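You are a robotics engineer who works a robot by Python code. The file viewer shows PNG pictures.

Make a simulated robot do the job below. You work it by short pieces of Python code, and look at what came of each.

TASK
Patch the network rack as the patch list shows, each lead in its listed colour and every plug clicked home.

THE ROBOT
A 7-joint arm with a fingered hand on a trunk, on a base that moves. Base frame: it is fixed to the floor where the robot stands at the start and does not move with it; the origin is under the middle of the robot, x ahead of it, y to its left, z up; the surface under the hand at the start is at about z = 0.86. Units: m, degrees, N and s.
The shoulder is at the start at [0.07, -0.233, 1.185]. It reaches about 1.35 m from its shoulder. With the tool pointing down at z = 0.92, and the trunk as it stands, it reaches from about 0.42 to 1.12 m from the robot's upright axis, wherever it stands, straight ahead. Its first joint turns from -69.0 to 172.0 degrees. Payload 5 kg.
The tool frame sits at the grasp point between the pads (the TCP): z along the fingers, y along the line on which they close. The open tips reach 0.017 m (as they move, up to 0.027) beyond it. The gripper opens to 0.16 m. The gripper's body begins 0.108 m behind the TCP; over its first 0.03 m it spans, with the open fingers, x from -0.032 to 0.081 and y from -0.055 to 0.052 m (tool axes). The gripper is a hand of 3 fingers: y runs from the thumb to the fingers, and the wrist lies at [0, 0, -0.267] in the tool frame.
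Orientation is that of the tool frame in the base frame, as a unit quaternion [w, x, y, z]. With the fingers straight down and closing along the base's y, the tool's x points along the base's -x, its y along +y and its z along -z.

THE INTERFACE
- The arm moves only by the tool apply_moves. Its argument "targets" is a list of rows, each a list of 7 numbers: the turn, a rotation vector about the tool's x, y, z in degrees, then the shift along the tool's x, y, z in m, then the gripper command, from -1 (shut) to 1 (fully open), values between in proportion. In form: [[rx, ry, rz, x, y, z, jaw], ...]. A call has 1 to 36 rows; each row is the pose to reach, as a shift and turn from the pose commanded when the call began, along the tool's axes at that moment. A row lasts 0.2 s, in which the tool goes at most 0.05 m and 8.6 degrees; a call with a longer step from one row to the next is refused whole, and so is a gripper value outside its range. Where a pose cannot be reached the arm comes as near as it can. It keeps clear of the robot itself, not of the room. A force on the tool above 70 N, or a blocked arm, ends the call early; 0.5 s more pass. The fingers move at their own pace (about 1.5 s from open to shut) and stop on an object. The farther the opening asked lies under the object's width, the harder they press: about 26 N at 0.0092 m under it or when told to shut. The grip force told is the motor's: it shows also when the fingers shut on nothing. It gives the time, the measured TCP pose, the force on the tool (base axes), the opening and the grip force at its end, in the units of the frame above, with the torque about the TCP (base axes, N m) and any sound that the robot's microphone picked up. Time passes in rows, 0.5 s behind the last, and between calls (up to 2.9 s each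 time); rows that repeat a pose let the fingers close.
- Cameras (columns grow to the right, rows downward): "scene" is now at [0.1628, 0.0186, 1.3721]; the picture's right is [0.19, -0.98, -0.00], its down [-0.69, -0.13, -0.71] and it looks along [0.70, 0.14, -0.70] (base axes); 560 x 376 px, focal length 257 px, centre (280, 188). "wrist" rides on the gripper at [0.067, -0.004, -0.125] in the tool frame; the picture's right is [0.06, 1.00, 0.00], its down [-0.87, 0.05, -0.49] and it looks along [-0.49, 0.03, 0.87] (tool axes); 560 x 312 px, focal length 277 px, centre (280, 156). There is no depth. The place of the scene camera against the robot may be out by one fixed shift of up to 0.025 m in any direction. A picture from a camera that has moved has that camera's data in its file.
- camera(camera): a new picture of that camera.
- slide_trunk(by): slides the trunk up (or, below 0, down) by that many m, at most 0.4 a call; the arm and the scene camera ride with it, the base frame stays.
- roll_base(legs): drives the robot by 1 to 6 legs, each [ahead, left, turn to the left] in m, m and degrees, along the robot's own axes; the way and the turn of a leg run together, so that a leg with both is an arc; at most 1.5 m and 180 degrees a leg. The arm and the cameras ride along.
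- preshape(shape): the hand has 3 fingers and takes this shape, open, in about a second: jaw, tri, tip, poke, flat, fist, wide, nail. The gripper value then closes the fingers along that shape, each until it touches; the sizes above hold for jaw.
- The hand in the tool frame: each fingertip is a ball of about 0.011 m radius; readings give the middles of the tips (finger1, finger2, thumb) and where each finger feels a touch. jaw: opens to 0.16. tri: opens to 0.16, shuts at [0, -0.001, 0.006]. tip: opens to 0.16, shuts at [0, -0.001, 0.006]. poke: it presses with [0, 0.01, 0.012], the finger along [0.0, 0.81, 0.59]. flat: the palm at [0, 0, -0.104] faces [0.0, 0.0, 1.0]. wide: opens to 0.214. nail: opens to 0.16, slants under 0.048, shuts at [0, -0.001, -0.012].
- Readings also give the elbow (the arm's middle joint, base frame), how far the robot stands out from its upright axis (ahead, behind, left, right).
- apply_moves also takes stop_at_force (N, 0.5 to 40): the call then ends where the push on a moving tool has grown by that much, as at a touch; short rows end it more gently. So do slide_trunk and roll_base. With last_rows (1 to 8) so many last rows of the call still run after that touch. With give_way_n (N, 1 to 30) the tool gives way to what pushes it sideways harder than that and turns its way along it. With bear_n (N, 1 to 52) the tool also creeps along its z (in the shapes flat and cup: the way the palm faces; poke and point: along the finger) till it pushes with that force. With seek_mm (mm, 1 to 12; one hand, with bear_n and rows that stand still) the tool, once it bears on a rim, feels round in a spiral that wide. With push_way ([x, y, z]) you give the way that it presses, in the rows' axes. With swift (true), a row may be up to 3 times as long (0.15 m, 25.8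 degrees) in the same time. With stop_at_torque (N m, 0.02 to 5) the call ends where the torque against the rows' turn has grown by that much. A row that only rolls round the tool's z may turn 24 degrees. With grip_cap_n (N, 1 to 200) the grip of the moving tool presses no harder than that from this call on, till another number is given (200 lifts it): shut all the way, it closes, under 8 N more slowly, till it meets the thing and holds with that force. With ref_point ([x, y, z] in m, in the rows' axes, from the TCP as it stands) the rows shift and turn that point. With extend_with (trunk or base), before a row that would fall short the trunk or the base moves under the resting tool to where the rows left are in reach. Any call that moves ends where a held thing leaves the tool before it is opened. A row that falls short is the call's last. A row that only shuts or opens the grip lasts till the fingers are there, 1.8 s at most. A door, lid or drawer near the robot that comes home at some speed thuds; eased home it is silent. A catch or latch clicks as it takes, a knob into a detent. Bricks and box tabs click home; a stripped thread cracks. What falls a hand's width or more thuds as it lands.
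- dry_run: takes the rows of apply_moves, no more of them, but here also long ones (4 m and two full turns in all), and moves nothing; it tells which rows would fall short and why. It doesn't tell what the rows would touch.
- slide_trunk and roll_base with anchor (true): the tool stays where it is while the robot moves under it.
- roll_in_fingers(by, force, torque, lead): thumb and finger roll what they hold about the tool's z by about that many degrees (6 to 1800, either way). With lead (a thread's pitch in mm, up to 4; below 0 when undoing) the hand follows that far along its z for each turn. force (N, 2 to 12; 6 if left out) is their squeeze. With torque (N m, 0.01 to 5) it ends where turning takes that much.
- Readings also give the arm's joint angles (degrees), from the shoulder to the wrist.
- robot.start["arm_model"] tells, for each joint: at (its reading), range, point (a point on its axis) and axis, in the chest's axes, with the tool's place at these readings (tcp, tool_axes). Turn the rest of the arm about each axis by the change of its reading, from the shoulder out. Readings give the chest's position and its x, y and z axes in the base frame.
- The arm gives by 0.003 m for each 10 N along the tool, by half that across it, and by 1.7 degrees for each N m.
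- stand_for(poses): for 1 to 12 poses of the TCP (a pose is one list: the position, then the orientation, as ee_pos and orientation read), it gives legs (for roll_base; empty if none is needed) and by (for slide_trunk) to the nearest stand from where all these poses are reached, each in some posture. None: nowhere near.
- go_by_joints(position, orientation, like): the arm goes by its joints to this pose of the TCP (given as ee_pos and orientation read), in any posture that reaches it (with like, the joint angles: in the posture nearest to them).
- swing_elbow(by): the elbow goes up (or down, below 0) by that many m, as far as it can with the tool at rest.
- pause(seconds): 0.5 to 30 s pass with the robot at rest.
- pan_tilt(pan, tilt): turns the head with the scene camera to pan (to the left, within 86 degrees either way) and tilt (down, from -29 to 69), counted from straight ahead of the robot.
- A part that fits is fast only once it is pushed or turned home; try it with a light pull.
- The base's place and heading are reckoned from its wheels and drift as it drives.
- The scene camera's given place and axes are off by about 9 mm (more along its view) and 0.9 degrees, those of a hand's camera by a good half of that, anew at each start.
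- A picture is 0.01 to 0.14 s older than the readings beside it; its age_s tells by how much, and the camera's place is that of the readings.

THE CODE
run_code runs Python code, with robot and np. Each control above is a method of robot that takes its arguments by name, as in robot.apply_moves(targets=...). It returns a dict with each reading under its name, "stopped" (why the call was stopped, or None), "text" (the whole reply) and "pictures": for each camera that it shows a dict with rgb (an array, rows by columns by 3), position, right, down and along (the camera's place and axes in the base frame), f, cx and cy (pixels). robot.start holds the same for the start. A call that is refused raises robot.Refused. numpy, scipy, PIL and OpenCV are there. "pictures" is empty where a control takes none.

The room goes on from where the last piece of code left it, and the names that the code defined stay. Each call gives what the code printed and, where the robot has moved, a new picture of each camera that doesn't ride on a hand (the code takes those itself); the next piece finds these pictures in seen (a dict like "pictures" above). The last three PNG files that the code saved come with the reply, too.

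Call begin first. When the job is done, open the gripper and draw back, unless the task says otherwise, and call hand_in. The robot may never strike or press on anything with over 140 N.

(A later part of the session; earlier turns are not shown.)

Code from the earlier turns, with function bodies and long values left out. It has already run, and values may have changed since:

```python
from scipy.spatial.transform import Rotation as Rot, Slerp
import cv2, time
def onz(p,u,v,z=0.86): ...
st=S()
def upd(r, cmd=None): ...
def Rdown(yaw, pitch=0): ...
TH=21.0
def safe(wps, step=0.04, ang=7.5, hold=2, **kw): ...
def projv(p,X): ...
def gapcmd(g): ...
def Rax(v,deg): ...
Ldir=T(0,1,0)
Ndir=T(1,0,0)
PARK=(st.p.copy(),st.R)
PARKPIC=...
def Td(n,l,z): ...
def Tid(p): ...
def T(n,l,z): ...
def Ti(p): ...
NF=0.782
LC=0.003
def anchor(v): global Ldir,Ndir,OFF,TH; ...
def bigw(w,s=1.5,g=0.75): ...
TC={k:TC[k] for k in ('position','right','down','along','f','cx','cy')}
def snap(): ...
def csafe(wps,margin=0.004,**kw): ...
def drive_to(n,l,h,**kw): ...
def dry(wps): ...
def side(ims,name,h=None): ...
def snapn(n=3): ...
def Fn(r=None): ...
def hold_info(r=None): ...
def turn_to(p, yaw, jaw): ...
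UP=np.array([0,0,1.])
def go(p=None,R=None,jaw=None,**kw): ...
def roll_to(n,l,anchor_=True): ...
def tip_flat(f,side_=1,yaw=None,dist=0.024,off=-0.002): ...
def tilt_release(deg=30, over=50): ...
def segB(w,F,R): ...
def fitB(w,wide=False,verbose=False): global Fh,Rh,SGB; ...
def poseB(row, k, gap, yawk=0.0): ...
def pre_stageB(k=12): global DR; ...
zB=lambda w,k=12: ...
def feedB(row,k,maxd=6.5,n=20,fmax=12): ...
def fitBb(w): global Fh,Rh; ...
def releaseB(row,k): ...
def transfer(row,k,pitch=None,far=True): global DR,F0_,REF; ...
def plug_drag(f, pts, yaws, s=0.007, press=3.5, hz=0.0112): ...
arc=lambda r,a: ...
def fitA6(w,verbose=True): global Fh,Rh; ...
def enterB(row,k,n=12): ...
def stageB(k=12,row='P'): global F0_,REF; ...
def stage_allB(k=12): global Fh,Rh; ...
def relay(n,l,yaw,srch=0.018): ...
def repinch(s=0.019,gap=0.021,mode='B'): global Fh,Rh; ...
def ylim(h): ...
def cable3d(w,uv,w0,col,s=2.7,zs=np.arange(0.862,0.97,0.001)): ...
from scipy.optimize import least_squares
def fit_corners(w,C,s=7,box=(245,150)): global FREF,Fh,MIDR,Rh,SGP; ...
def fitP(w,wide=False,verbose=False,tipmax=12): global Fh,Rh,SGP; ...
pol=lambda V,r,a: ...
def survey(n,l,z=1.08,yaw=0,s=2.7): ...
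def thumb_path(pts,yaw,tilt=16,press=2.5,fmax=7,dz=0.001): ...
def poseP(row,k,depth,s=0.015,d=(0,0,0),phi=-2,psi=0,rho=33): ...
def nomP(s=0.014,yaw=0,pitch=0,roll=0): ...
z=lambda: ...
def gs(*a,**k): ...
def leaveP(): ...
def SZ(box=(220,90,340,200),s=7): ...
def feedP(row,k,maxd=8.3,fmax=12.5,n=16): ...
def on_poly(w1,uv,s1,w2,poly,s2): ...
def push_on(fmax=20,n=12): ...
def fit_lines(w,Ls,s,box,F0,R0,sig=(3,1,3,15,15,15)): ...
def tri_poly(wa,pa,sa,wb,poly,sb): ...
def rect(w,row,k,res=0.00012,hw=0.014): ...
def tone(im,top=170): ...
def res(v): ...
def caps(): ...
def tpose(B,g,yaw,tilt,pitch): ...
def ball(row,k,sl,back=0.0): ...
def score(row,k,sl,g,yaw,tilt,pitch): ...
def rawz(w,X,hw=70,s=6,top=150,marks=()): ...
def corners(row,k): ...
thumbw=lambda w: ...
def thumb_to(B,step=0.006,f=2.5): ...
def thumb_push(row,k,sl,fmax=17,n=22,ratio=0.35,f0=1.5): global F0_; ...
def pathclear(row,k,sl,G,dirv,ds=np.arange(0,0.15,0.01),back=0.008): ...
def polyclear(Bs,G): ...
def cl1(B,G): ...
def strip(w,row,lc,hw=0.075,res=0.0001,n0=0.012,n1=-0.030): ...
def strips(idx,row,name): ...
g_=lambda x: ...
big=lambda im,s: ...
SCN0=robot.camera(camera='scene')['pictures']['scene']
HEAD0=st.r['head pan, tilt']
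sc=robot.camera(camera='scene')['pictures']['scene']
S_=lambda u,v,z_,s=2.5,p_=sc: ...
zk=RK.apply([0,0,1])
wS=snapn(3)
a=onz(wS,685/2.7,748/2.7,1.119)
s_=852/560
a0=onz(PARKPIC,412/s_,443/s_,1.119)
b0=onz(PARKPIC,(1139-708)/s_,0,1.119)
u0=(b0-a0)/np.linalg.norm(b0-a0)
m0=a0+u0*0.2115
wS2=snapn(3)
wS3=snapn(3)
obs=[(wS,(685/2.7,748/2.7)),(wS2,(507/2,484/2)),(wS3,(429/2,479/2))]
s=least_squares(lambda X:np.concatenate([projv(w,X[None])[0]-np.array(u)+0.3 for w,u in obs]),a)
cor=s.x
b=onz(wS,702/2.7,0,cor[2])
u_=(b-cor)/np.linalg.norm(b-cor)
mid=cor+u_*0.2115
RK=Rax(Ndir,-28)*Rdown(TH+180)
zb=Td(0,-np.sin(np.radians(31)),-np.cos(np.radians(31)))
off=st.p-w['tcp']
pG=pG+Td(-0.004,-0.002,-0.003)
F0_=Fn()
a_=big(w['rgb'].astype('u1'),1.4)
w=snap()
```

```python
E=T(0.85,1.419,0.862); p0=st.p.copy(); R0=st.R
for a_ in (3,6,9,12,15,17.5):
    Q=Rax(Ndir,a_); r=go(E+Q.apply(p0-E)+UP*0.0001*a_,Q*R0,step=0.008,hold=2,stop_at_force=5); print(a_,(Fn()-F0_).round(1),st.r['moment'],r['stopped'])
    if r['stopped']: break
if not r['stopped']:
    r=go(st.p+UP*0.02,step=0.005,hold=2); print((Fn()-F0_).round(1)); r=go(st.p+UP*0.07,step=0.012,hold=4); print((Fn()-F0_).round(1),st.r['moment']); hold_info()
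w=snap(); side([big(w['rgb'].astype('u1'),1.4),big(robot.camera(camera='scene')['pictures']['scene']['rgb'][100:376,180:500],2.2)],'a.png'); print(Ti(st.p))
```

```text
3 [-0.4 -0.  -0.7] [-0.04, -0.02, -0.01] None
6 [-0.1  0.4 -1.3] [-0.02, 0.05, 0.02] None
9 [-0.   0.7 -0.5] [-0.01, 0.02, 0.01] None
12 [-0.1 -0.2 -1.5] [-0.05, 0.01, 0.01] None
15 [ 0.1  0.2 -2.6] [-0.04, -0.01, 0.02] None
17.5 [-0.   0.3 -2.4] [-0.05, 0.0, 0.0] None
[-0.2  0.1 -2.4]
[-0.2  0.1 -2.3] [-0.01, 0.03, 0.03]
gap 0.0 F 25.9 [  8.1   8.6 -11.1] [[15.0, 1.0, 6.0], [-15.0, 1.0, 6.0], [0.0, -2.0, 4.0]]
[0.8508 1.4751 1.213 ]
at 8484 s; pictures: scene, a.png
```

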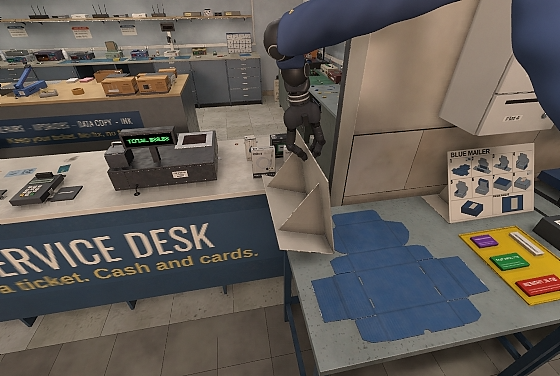

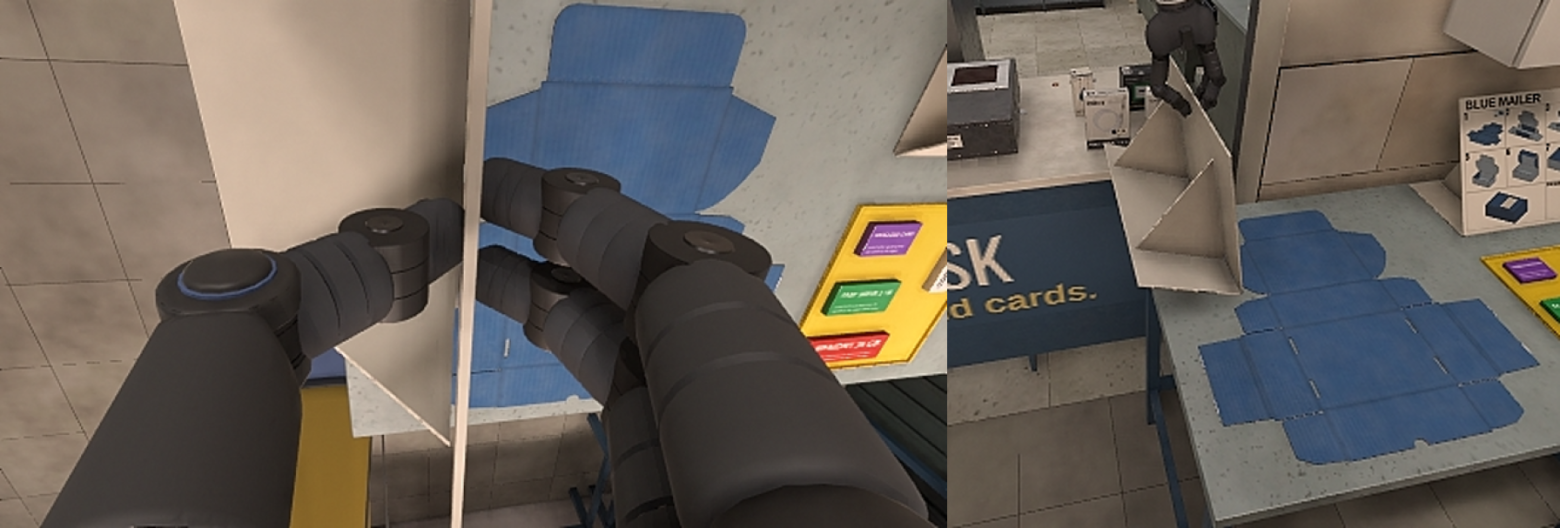

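```python
R0=st.R; wp=[(T(0.80,1.48,1.27),R0,-1),(T(0.62,1.50,1.28),R0,-1)]+[(T(0.62-0.02*i,1.50+0.003*i,1.28),Rax(UP,-15*i)*R0,-1) for i in range(1,7)]+[(T(0.45,1.52,1.28),Rax(UP,-90)*R0,-1)]
t=dry(wp); print(t[:100]); assert t.startswith('every')
r=safe(wp,step=0.015,ang=3,hold=4,stop_at_force=6); hold_info(); print(Fn().round(1),Ti(st.r['elbow']).round(2),st.r['stands out'],Tid(st.R.apply([0,0,1])).round(2))
```

```text
every row is in reach
fingertips at the last pose, as now bent (base frame): [[-0.122, 1.53, 1.275],
gap 0.0 F 26.5 [  8.1   8.6 -11.1] [[15.0, -1.0, 6.0], [-15.0, 1.0, 6.0], [-0.0, -2.0, 5.0]]
[-0.1  0.1 -2.5] [0.32 1.15 1.75] [0.614, 0.28, 0.28, 0.686] [-0.18 -0.   -0.98]
at 8507 s; pictures: scene
```

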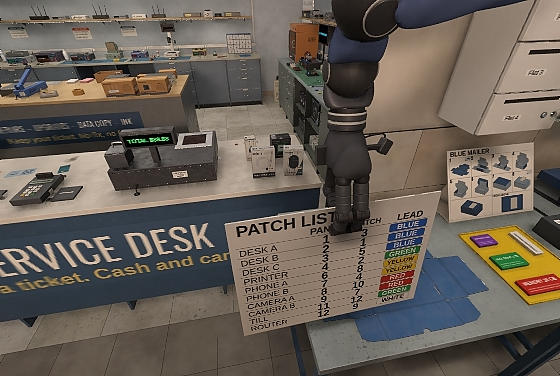

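```python
r=drive_to(-0.09,1.0,0); hold_info(); print(Fn().round(1))
r=upd(robot.pan_tilt(pan=-30,tilt=42),(st.p,st.R))
```

```text
base [-0.098  0.983  0.   ] -1.0 None tcp [0.412 0.77  1.282] elbow [0.28 0.39 1.75]
gap 0.0 F 25.9 [  8.1   8.6 -11.1] [[15.0, 1.0, 6.0], [-15.0, 2.0, 6.0], [-0.0, -2.0, 4.0]]
[ 0.5 -0.8 -3.8]
at 8514 s; pictures: scene
```

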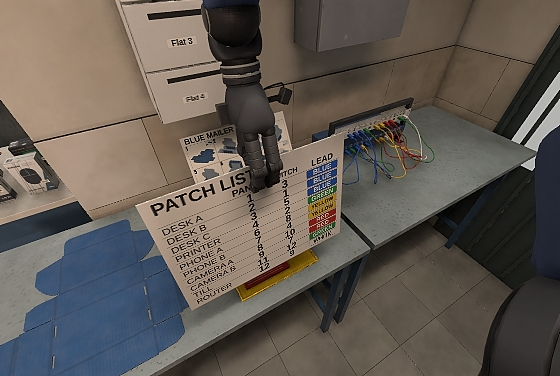

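```python
r=drive_to(-0.12,0.28,0); hold_info(); print(Fn().round(1))
r=upd(robot.pan_tilt(pan=HEAD0[0],tilt=HEAD0[1]),(st.p,st.R))
sc1=robot.camera(camera='scene')['pictures']['scene']; print(Ti(sc1['position']),Ti(SCN0['position']),Ti(st.p)); side([big(SCN0['rgb'],1.4),big(sc1['rgb'],1.4)],'a.png')
```

```text
base [-0.114  0.275  0.   ] 0.4 None tcp [0.4   0.074 1.282] elbow [ 0.28 -0.31  1.75]
gap 0.0 F 26.7 [  8.1   8.6 -11.1] [[15.0, -0.0, 6.0], [-15.0, 1.0, 6.0], [0.0, -2.0, 4.0]]
[ 0.8  0.2 -2.8]
[0.0385 0.2389 1.614 ] [0.0214 0.2116 1.6143] [0.3999 0.074  1.2819]
at 8521 s; pictures: scene, a.png
```

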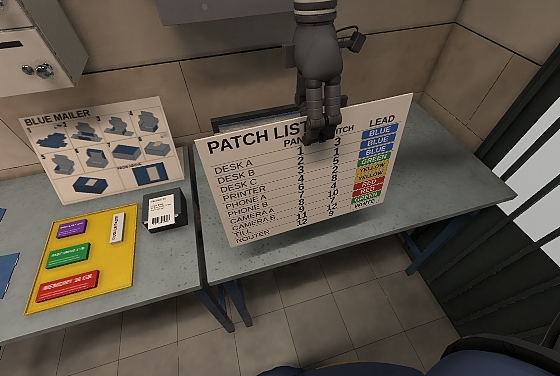

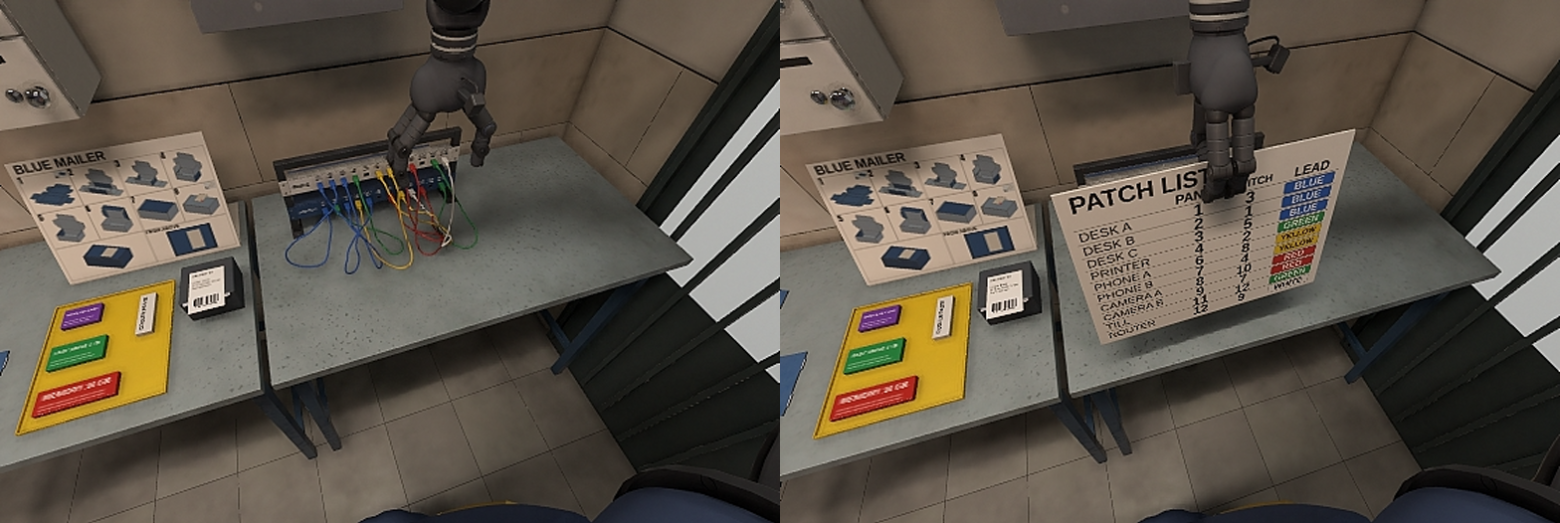

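```python
def ortho(p_,n0=1.02,n1=0.28,l0=0.95,l1=-0.82,res=0.002,z_=0.86):
    ns=np.arange(n0,n1,-res); l_=np.arange(l0,l1,-res); G=T(0,0,z_)+ns[:,None,None]*Ndir+l_[None,:,None]*Ldir; X=G.reshape(-1,3)-p_['position']
    d=X@p_['along']; U=np.c_[p_['cx']+p_['f']*(X@p_['right'])/d,p_['cy']+p_['f']*(X@p_['down'])/d].reshape(len(ns),len(l_),2).astype('f4')-0.5
    return cv2.remap(p_['rgb'].astype('f4'),U[...,0],U[...,1],cv2.INTER_CUBIC)
def avg_scene(n=4):
    ps=[robot.camera(camera='scene')['pictures']['scene'] for _ in range(n)]; p_=dict(ps[-1]); p_['rgb']=np.mean([x['rgb'] for x in ps],0); return p_
sc1=avg_scene(); A,B=ortho(SCN0),ortho(sc1)
px=lambda n,l:(int((0.95-l)/0.002),int((1.02-n)/0.002))
pts=[(0.3635,0.375),(0.3635,-0.75),(0.40,0.62),(0.40,0.86),(0.66,0.62),(0.68,0.84),(0.97,-0.75)]; M=[]
for n,l in pts:
    x,y=px(n,l); t=A[max(y-20,0):y+20,max(x-20,0):x+20].mean(2); x0,y0=max(x-50,0),max(y-50,0); sres=cv2.matchTemplate(B[y0:y+50,x0:x+50].mean(2),t,cv2.TM_CCOEFF_NORMED); _,c,_,loc=cv2.minMaxLoc(sres)
    dx,dy=loc[0]+x0-max(x-20,0),loc[1]+y0-max(y-20,0); M.append((n,l,-dy*0.002,-dx*0.002,c))
print(np.round(M,3)); side([np.vstack([tone(A,220),tone(B,220)])],'a.png')
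```

```text
[[ 0.364  0.375 -0.014 -0.004  0.98 ]
 [ 0.364 -0.75  -0.028 -0.004  0.971]
 [ 0.4    0.62  -0.01   0.054  0.949]
 [ 0.4    0.86  -0.006  0.026  0.984]
 [ 0.66   0.62  -0.012 -0.006  0.852]
 [ 0.68   0.84  -0.008 -0.008  0.832]
 [ 0.97  -0.75  -0.002  0.06   0.167]]
at 8521 s; pictures: a.png
```

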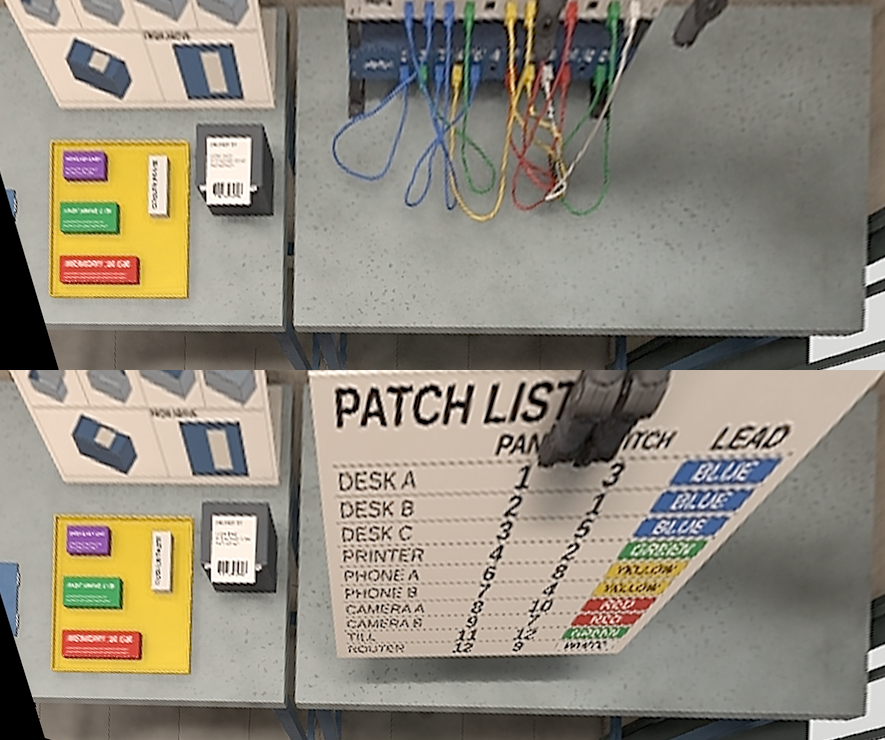

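```python
pm=st.p.copy(); c_=T(NF-0.0185,LC-0.0095,0); anchor([np.radians(TH-0.75),c_[0],c_[1]]); print(Ti(st.p))
P0=robot.start['pictures']['scene']; g0=lambda u,v,z_=0.86:onz(P0,u/2.5,v/2.5,z_)
cL=g0(87,858); e=g0(1400,622)-cL; e/=np.linalg.norm(e); nn=np.array([-e[1],e[0],0]); rel_=lambda X:np.round([(X-cL)@nn,-(X-cL)@e],3)
print('start: sign bottom',rel_(g0(459,626)),rel_(g0(917,556)),'top',rel_(g0(378,265,1.117)),rel_(g0(915,217,1.117)),'rack foot',rel_(g0(368,443)),'bar',rel_(g0(270,237,1.095)),rel_(g0(783,196,1.095)))
side([big(SCN0['rgb'][60:300,170:520],4)],'a.png')
```

```text
TH 18.570873531117932 OFF [-0.057  -0.0439  0.    ] robot at [-0.099   0.2726  0.    ]
[0.4174 0.0787 1.2819]
start: sign bottom [ 0.147 -0.242] [ 0.148 -0.685] top [ 0.338 -0.226] [ 0.347 -0.705] rack foot [ 0.421 -0.114] bar [ 0.463 -0.097] [ 0.47  -0.613]
at 8521 s; pictures: a.png
```

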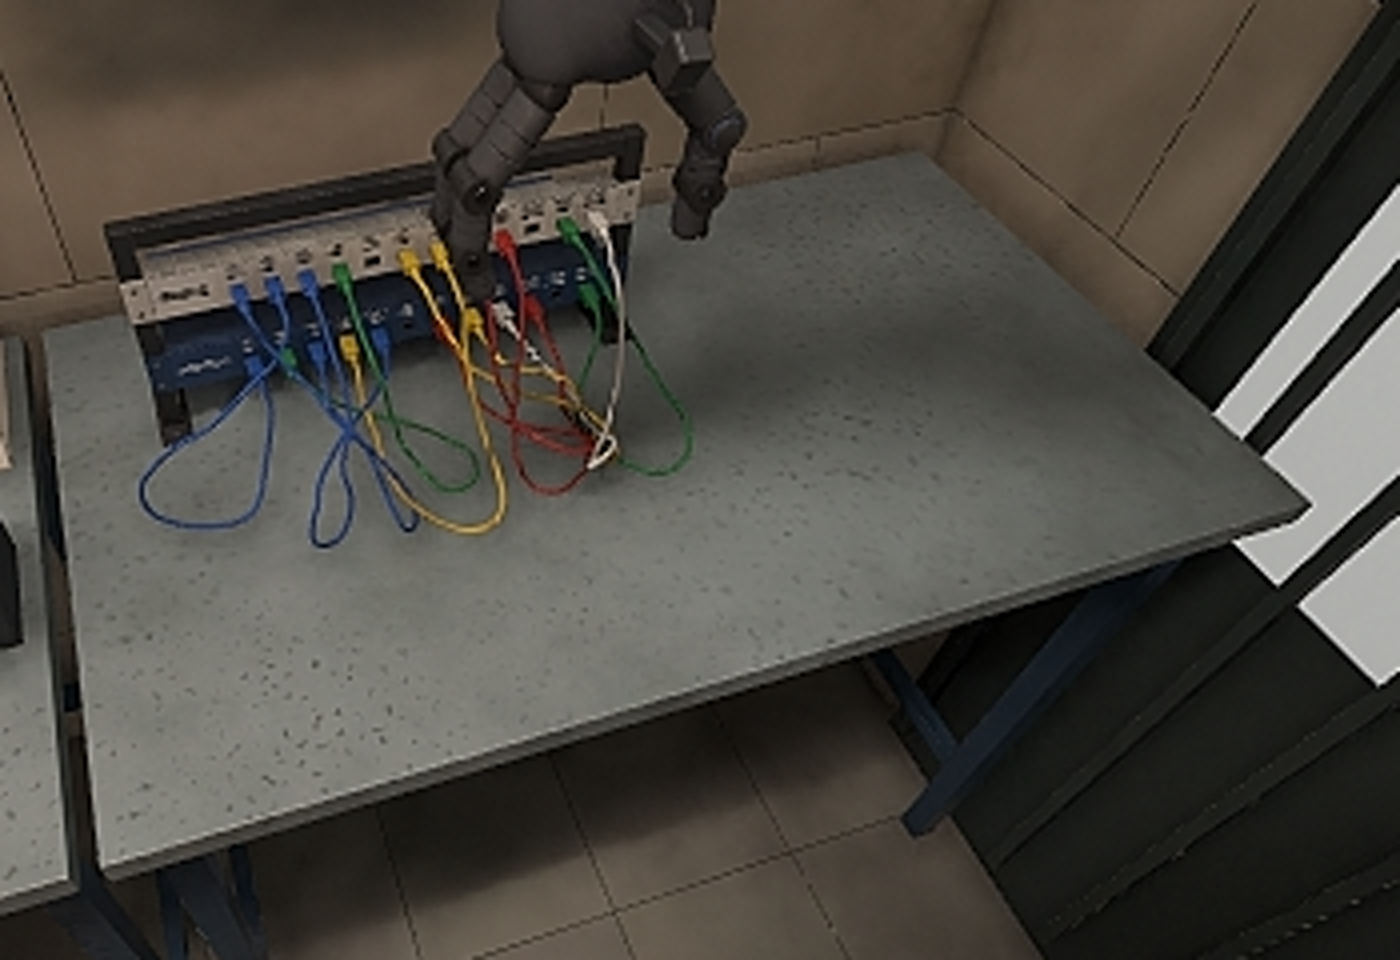

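```python
def inter(a,b,c,d):
    a,b,c,d=[np.array([*x,1.]) for x in(a,b,c,d)]; x=np.cross(np.cross(a,b),np.cross(c,d)); return x[:2]/x[2]
fr=inter((87,858),(1400,622),(1057,272),(1400,600)); print(fr)
im0=P0['rgb']; crops=[]
for u,v in ((87,858),(308,347),(1057,272),(1385,610),(368,443),(459,626),(917,556)):
    x,y=int(u/2.5),int(v/2.5); x=min(x,560-16); crops.append(tone(big(im0[y-16:y+16,x-16:x+16].astype('f4'),7),200)); print(x-16,y-16,end=' | ')
c2=[]
for u,v in ((101,866),(44,331),(921,152),(1309,505),(172,443)):
    x,y=int(170+u/4),int(60+v/4); c2.append(tone(big(SCN0['rgb'][y-16:y+16,x-16:x+16].astype('f4'),7),200)); print(x-16,y-16,end=' ; ')
c2+=[c2[0]*0]*2
side([np.vstack([np.hstack(crops),np.hstack(c2)])],'a.png')
```

```text
[1419.366   618.5191]
18 327 | 107 122 | 406 92 | 528 228 | 131 161 | 167 234 | 350 206 | 179 260 ; 165 126 ; 384 82 ; 481 170 ; 197 154 ;
at 8521 s; pictures: a.png
```

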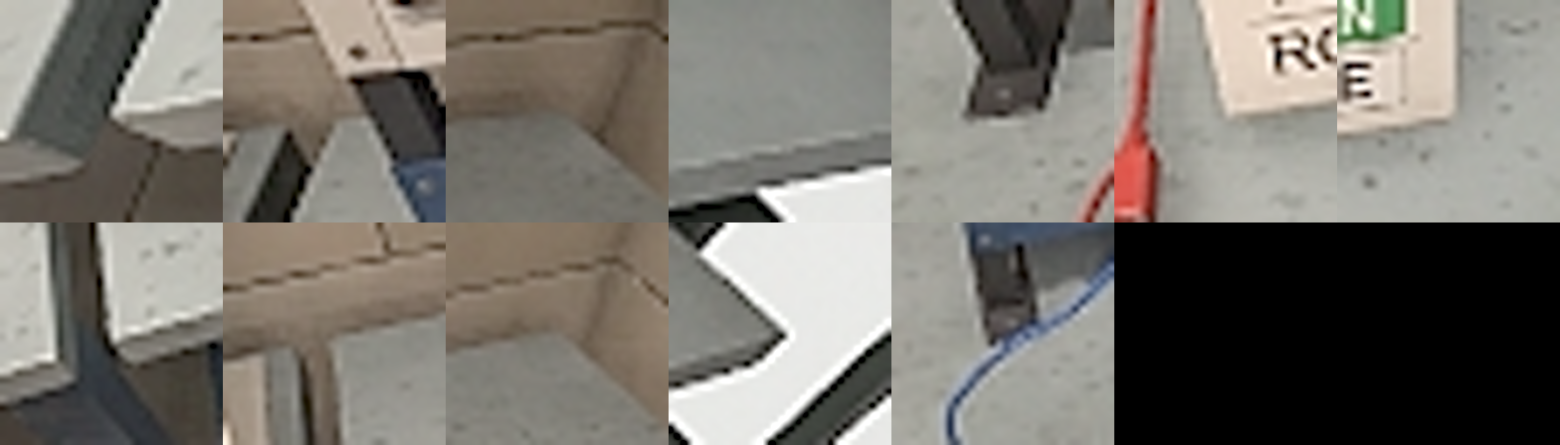

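```python
src=np.array([(33.8,344.2),(123.4,139.2),(422.7,108.2),(141.3,177.7)]); dst=np.array([(195.1,277.2),(180.8,142.4),(399.8,97.8),(210.5,171.2)])
ray0=lambda p_,u,v,z_=0.86:(lambda d:p_['position']+d*(z_-p_['position'][2])/d[2])(p_['along']+p_['right']*(u-p_['cx'])/p_['f']+p_['down']*(v-p_['cy'])/p_['f'])
# both pictures: same unknown mount error (6), plus a plane motion between them (3); the ties are wrist-camera points
def cam(p_,v):
    M=np.c_[p_['right'],p_['down'],p_['along']]; M2=M@Rot.from_rotvec(np.radians(v[3:6])).as_matrix(); q=dict(p_); q['position']=p_['position']+M@v[:3]; q['right'],q['down'],q['along']=M2.T; return q
def mv(X,m): c,s=np.cos(m[2]),np.sin(m[2]); return np.array([c*X[0]-s*X[1]+m[0],s*X[0]+c*X[1]+m[1],X[2]])
src3=[(u,v,0.86) for u,v in src]+[(270/2.5,237/2.5,1.095),(783/2.5,195/2.5,1.095)]; dst3=[(u,v,0.86) for u,v in dst]+[(170+104/4,60+227/4,1.095),(170+641/4,60+124/4,1.095)]
def res(x):
    a,b=cam(P0,x),cam(SCN0,x); o=[]
    for s_,d_ in zip(src3,dst3): o+=list((mv(ray0(a,*s_),x[6:9])-ray0(b,*d_))[:2]/0.003)
    FL,FR=ray0(b,*dst[0]),ray0(b,498,186.1); e=(FR-FL)/np.linalg.norm(FR-FL); o.append(np.cross(e,mv(ray0(a,560,248.8),x[6:9])-FL)[2]/0.003)
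    o.append((np.linalg.norm(ray0(a,183.1,250.8)-ray0(a,366.5,223.0))-0.423)/0.004)
    return np.r_[o,x[:3]/0.015,x[3:6]/0.9]
s=least_squares(res,np.zeros(9)); x=s.x; print(x.round(3),s.fun.round(1))
a,b=cam(P0,x),cam(SCN0,x); FL,FR=ray0(b,*dst[0]),ray0(b,498,186.1); e=(FR-FL)/np.linalg.norm(FR-FL); nn=np.array([-e[1],e[0],0]); rel_=lambda X:np.round([(X-FL)@nn,-(X-FL)@e],3)
print('sign',rel_(mv(ray0(a,183.1,250.8),x[6:])),rel_(mv(ray0(a,366.5,223.0),x[6:])),'bar',[rel_(ray0(b,*d_)) for d_ in dst3[4:]],'foot',rel_(ray0(b,*dst[3])),'FR',rel_(FR))
print('P1,P12 rear',rel_(ray0(b,170+238/4,60+303/4,1.012)),rel_(ray0(b,170+601/4,60+226/4,1.012)))
XCAL=x.copy()
```

```text
[ 0.     0.013  0.007 -0.47  -0.248  0.286 -0.042 -0.026 -0.045] [ 0.4 -0.4  0.4  0.8  1.3 -0.1  0.   0.9  0.  -0.3 -1.6 -0.7 -0.5  1.2  0.   0.9  0.5 -0.5 -0.3  0.3]
sign [ 0.142 -0.239] [ 0.141 -0.666] bar [array([ 0.434, -0.109]), array([ 0.438, -0.594])] foot [ 0.409 -0.102] FR [-0.    -1.106]
P1,P12 rear [ 0.408 -0.202] [ 0.411 -0.553]
at 8521 s; pictures: none, as the robot has not moved
```

```python
RH=Rax(Ldir,10.5)*Rdown(TH+90); print('turn needed',np.degrees((RH*st.R.inv()).as_rotvec()).round(1))
wp=[(T(0.425,-0.072,1.25),RH,-1),(T(0.425,-0.072,1.15),RH,-1)]; t=dry(wp+[(T(0.50,-0.072,1.088),Rax(Ldir,28)*Rdown(TH+90),-1)]); print(t[:60]); assert t.startswith('every')
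safe(wp,step=0.012,ang=3,hold=5,stop_at_force=5); F1_=Fn(); print(F1_.round(1),Ti(st.r['elbow']).round(2)); hold_info()
w=snapn(2); sc=avg_scene(2); side([big(w['rgb'].astype('u1'),1.5),tone(big(sc['rgb'][90:300,200:480].astype('f4'),2.6),230)],'a.png')
```

```text
turn needed [ 0.2  0.2 -0.7]
every row is in reach
fingertips at the last pose, as now be
[ 0.1  0.1 -3. ] [ 0.25 -0.41  1.64]
gap 0.0 F 26.2 [  8.1   8.6 -11.1] [[15.0, 0.0, 6.0], [-15.0, 1.0, 6.0], [0.0, -2.0, 4.0]]
Traceback (most recent call last):
  File "code655", line 4, in <module>
    w=snapn(2); sc=avg_scene(2); side([big(w['rgb'].astype('u1'),1.5),tone(big(sc['rgb'][90:300,200:480].astype('f4'),2.6),230)],'a.png')
  File "code124", line 3, in snapn
    Ws=[snap() for i in range(n)]; w=dict(Ws[0]); w['rgb']=np.mean([x['rgb'] for x in Ws],0).round().astype('u1'); return w
        ~~~~^^
  File "code53", line 11, in snap
    Rc=Rot.from_matrix(np.stack([g['right'],g['down'],g['along']],1)@M.T); pc=g['position']-Rc.apply(TC['position'])
                                                                     ^^^
AttributeError: 'list' object has no attribute 'T'
at 8534 s; pictures: scene
```

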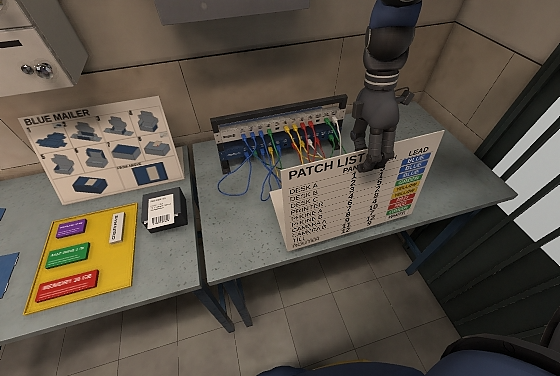

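```python
M=np.stack([TC['right'],TC['down'],TC['along']],1)
w=snapn(2); print(Ti(w['tcp']),Ti(st.pm)); sc=avg_scene(2); side([big(w['rgb'].astype('u1'),1.5),tone(big(sc['rgb'][90:300,200:480].astype('f4'),2.6),230)],'a.png')
```

```text
[ 0.4263 -0.0734  1.151 ] [ 0.4261 -0.0734  1.1514]
at 8534 s; pictures: a.png
```

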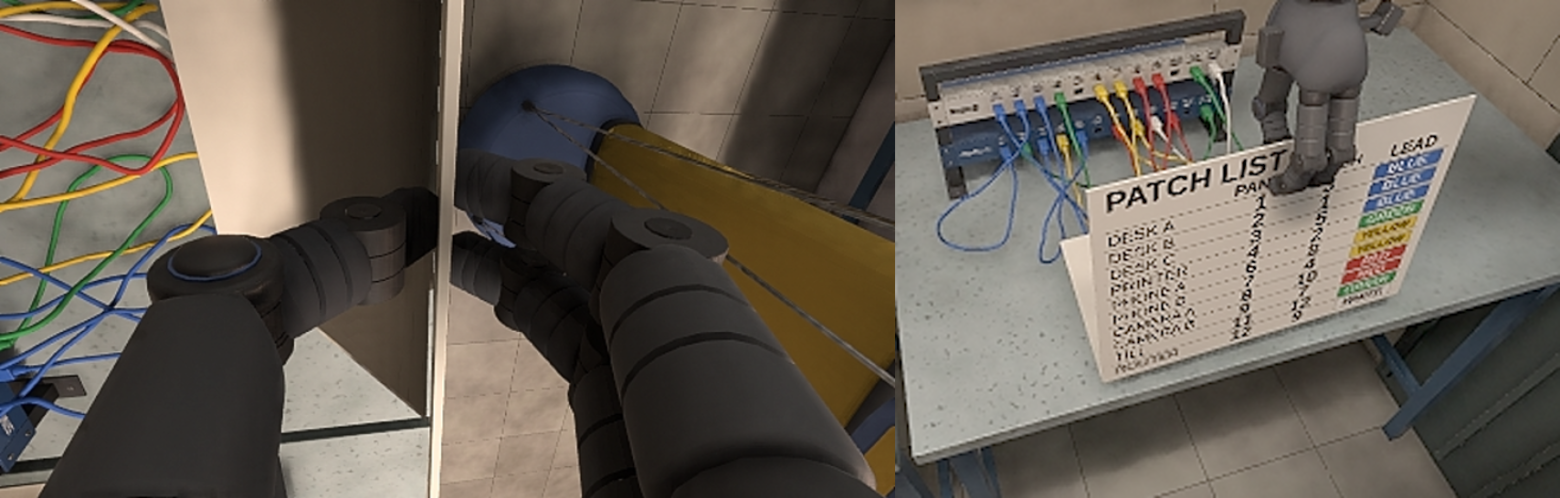

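```python
go(hold=4); Fh0=Fn(); print(Fh0.round(1))
gs(T(0.425,-0.072,1.128),step=0.005,hold=3,f=3); print((Fn()-Fh0).round(1))
for i in range(14):
    go(st.p-UP*0.0015,hold=3); f=Fn()-Fh0; print(round(st.p[2],4),f.round(1),st.r['moment'])
    if f[2]>1.2: break
w=snapn(2); sc=avg_scene(2); side([big(w['rgb'].astype('u1'),1.5),tone(big(sc['rgb'][90:300,200:480].astype('f4'),2.6),230)],'a.png')
```

```text
[-0.3  0.  -3. ]
[0.5 0.1 0. ]
1.1265 [ 0.3 -0.   0.3] [-0.01, 0.03, -0.01]
1.125 [-0.1 -0.2 -0.1] [0.01, 0.01, -0.03]
1.1235 [ 0.2 -0.2 -0. ] [0.01, 0.02, -0.01]
1.122 [ 0.6 -0.1  0.8] [0.01, 0.04, 0.02]
1.1205 [ 0.8 -1.3  3.8] [0.03, -0.01, 0.02]
at 8542 s; pictures: scene, a.png
```

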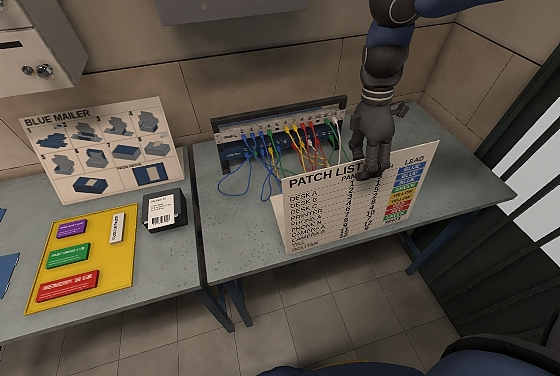

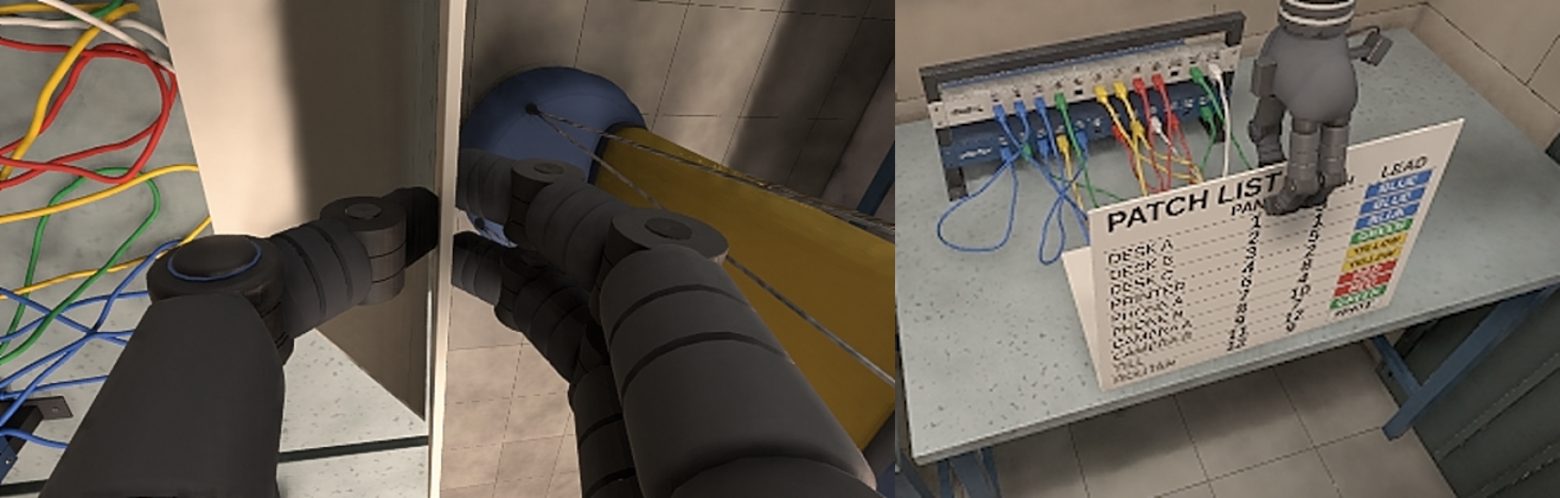

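```python
go(st.p+UP*0.0006,hold=2); EE=st.p+Td(-0.0573,0,-0.2571); tot=0
for d_ in (3,3,3,3,2,1.5,1,1,0.7,0.7,0.7):
    Q=Rax(Ldir,d_); f=Fn()-Fh0; dz=np.clip((f[2]-1.8)*0.00015,-0.0004,0.0006) if tot<16 else 0
    r=go(EE+Q.apply(st.p-EE)+UP*dz,Q*st.R,step=0.008,hold=3,stop_at_force=5); tot+=d_; f=Fn()-Fh0; print(tot,f.round(1),Ti(st.p).round(4),r['stopped'])
    if r['stopped'] or (tot>14 and f[2]>4): break
w=snapn(2); sc=avg_scene(2); side([big(w['rgb'].astype('u1'),1.5),tone(big(sc['rgb'][90:300,200:480].astype('f4'),2.6),230)],'a.png')
```

```text
STOPPED: stopped in row 2: the force on the tool changed by as much as was asked; the commanded pose now lies on the row's line, as far along as the tool got
3 [ 1.1 -1.6  4.5] [ 0.4309 -0.0736  1.1208] stopped in row 2: the force on the tool changed by as much as was asked; the commanded pose now lies on the row's line, as far along as the tool got
at 8544 s; pictures: scene, a.png
```

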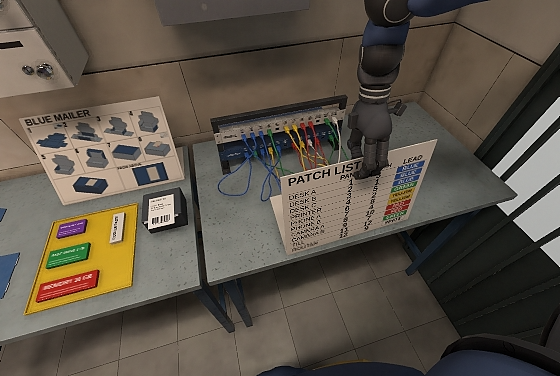

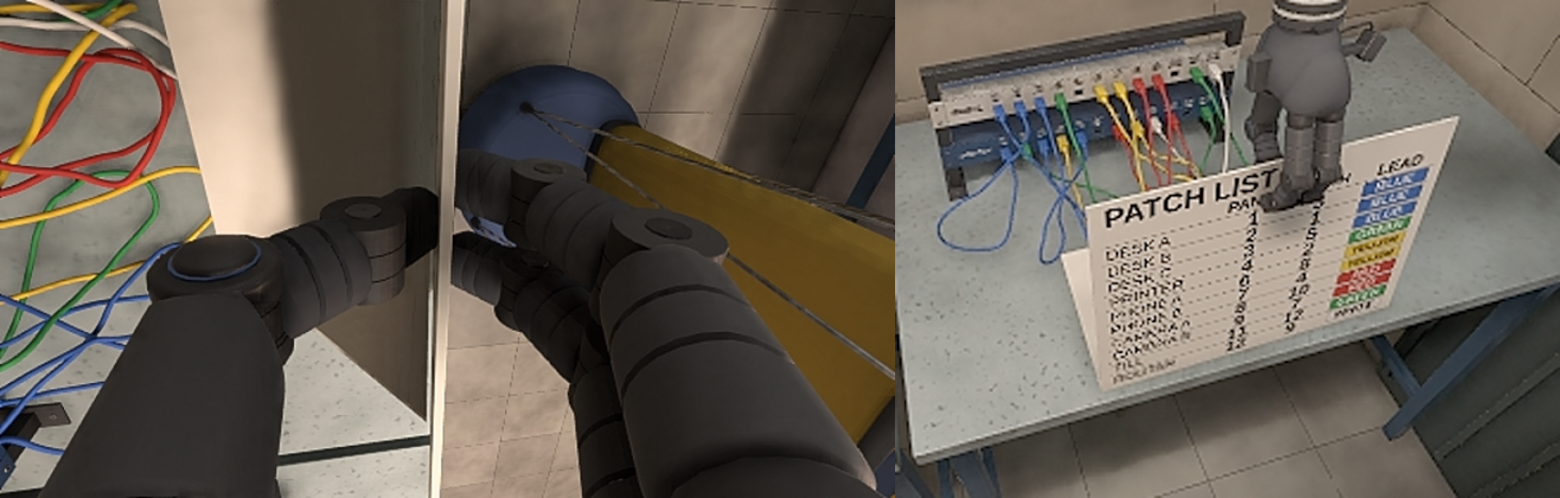

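```python
tilt_=lambda: np.degrees(np.arcsin(-Tid(st.R.apply([0,0,1]))[0]))
go(st.p+UP*0.001,hold=3); print(tilt_(),(Fn()-Fh0).round(1))
while tilt_()<30.5:
    t_=tilt_(); d_=2.0 if t_<24 else 0.8; Q=Rax(Ldir,d_); f=Fn()-Fh0; dz=np.clip((f[2]-1.5)*0.0002,-0.0004,0.0008) if t_<26.5 else 0
    r=go(EE+Q.apply(st.p-EE)+UP*dz,Q*st.R,step=0.005,hold=3,stop_at_force=12); f=Fn()-Fh0; print(round(tilt_(),1),f.round(1),Ti(st.p).round(4),r['stopped'])
    if r['stopped'] or (t_>25 and f[2]>4.5): break
w=snapn(2); sc=avg_scene(2); side([big(w['rgb'].astype('u1'),1.5),tone(big(sc['rgb'][90:300,200:480].astype('f4'),2.6),230)],'a.png')
```

```text
11.853297120280715 [ 0.4 -0.2  1.5]
13.9 [0.8 0.2 3.2] [ 0.4398 -0.0736  1.1194] None
15.9 [ 0.1 -0.1  1.1] [ 0.4487 -0.0736  1.1171] None
17.9 [0.6 0.5 2.1] [ 0.4575 -0.0736  1.1141] None
19.9 [0.9 0.1 3.2] [ 0.4662 -0.0736  1.1109] None
21.9 [0.9 1.4 4.5] [ 0.4747 -0.0736  1.1076] None
23.9 [2.4 0.1 7.1] [ 0.4832 -0.0736  1.1043] None
25.9 [ 1.3 -0.5  4.4] [ 0.4915 -0.0736  1.101 ] None
26.7 [1.1 0.9 3.9] [ 0.4948 -0.0736  1.0998] None
27.5 [ 1.1 -0.4  4.4] [ 0.4981 -0.0736  1.098 ] None
28.3 [ 1.  -0.4  2.8] [ 0.5013 -0.0736  1.0962] None
29.1 [0.5 0.1 2.6] [ 0.5045 -0.0736  1.0943] None
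29.9 [1.3 0.7 2.5] [ 0.5077 -0.0736  1.0923] None
30.7 [-2.4  0.5  7.5] [ 0.5109 -0.0736  1.0904] None
at 8559 s; pictures: scene, a.png
```

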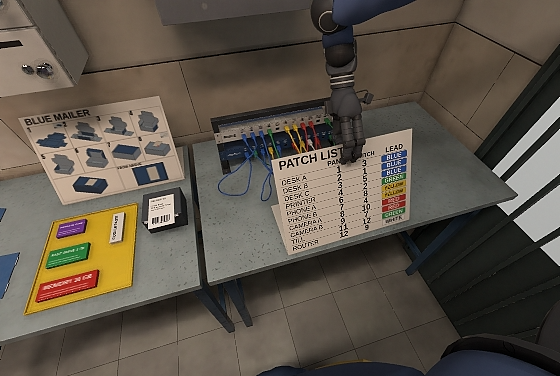

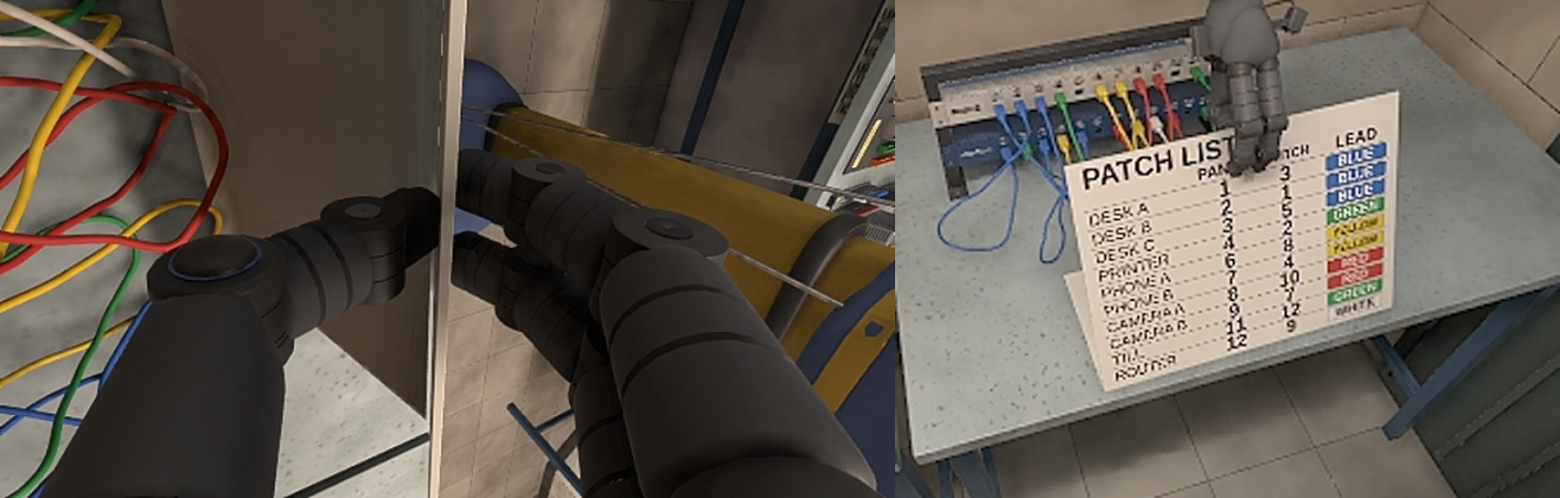

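```python
Q=Rax(Ldir,-0.6); go(EE+Q.apply(st.p-EE),Q*st.R,hold=3); print((Fn()-Fh0).round(1))
go(jaw=gapcmd(0.012),hold=5); go(jaw=gapcmd(0.07),hold=5); print(Fn().round(1)); zk=st.R.apply([0,0,1]); w0=snapn(2)
gs(st.p-zk*0.075,step=0.012,hold=2,f=2); w=snapn(3); print(Ti(st.p))
sc=avg_scene(2); side([big(w['rgb'].astype('u1'),1.5),tone(big(sc['rgb'][90:300,200:480].astype('f4'),2.6),230)],'a.png')
```

```text
[ 1.3 -1.   3.7]
[-0.1  0.  -0.1]
[ 0.5461 -0.0736  1.1568]
at 8568 s; pictures: scene, a.png
```

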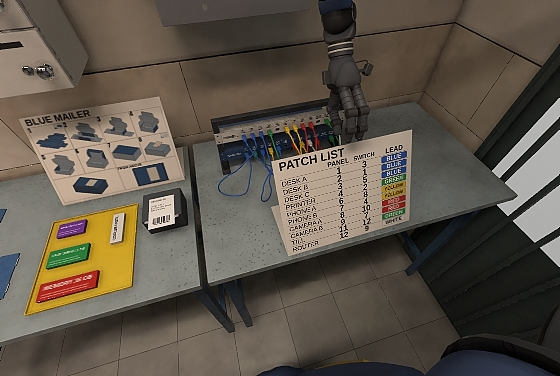

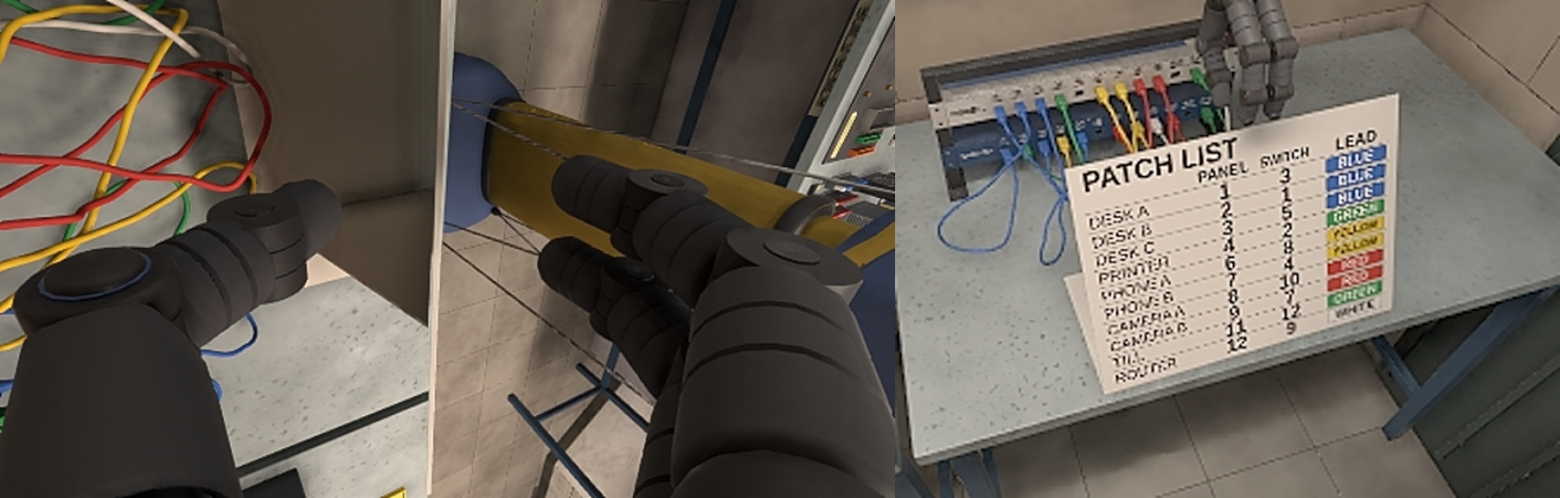

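```python
gs(st.p+Td(0,0,0.06),f=3); csafe([(T(0.58,-0.05,1.22),Rdown(TH+90),gapcmd(0.12))],stop_at_force=3)
csafe(turn_to(T(0.66,-0.04,1.20),0,1),hold=3,stop_at_force=3); wb=snapn(3)
csafe([(T(0.42,-0.045,1.22),Rdown(TH+4),1)],stop_at_force=3)
wp=[(T(0.34,-0.045,1.15),Rdown(TH+4),1),(T(0.33,-0.045,0.96),Rdown(TH+4),1)]; t=dry(wp+[(T(0.335,-0.045,0.889),Rdown(TH+4),1),(T(0.49,-0.045,0.889),Rdown(TH+4),1)]); print(t[:100]); assert t.startswith('every')
csafe(wp,step=0.025,hold=3,stop_at_force=3); w=snapn(3); print(Ti(st.r['elbow']).round(2)); side([np.vstack([bigw(wb,2.2),bigw(w,2.2)])],'a.png')
```

```text
would fall short: row 2, 3, 4 (row 2: joint 3, 4 at its end (1 is at the shoulder); short by 0.047 m
Traceback (most recent call last):
  File "code662", line 4, in <module>
    wp=[(T(0.34,-0.045,1.15),Rdown(TH+4),1),(T(0.33,-0.045,0.96),Rdown(TH+4),1)]; t=dry(wp+[(T(0.335,-0.045,0.889),Rdown(TH+4),1),(T(0.49,-0.045,0.889),Rdown(TH+4),1)]); print(t[:100]); assert t.startswith('every')
                                                                                                                                                                                                 ~~~~~~~~~~~~^^^^^^^^^
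AssertionError
at 8588 s; pictures: scene
```

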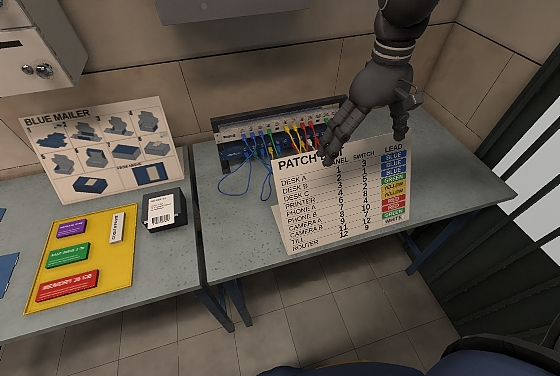

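```python
print(t); roll_to(-0.23,0.27)
t=dry(wp+[(T(0.335,-0.045,0.889),Rdown(TH+4),1),(T(0.49,-0.045,0.889),Rdown(TH+4),1)]); print(t[:200]); assert t.startswith('every')
csafe(wp,step=0.025,hold=3,stop_at_force=3); w=snapn(3); print(Ti(st.r['elbow']).round(2)); side([np.vstack([bigw(wb,2.0),bigw(w,2.0)])],'a.png')
```

```text
would fall short: row 2, 3, 4 (row 2: joint 3, 4 at its end (1 is at the shoulder); short by 0.047 m and 0.0 degrees; another posture of the arm reaches the last pose; with extend_with the robot looks for a place from which the rows are in reach)
fingertips at the last pose, as now bent (base frame): [[0.373, 0.147, 0.882], [0.4, 0.159, 0.882], [0.457, -0.016, 0.883]]
base [-0.227  0.271  0.   ] 1.43 None [ 0.423 -0.044  1.221] elbow [ 0.16 -0.37  1.67]
every row is in reach
fingertips at the last pose, as now bent (base frame): [[0.372, 0.147, 0.882], [0.4, 0.158, 0.882], [0.456, -0.016, 0.884]]
[ 0.19 -0.4   1.5 ]
at 8604 s; pictures: scene, a.png
```

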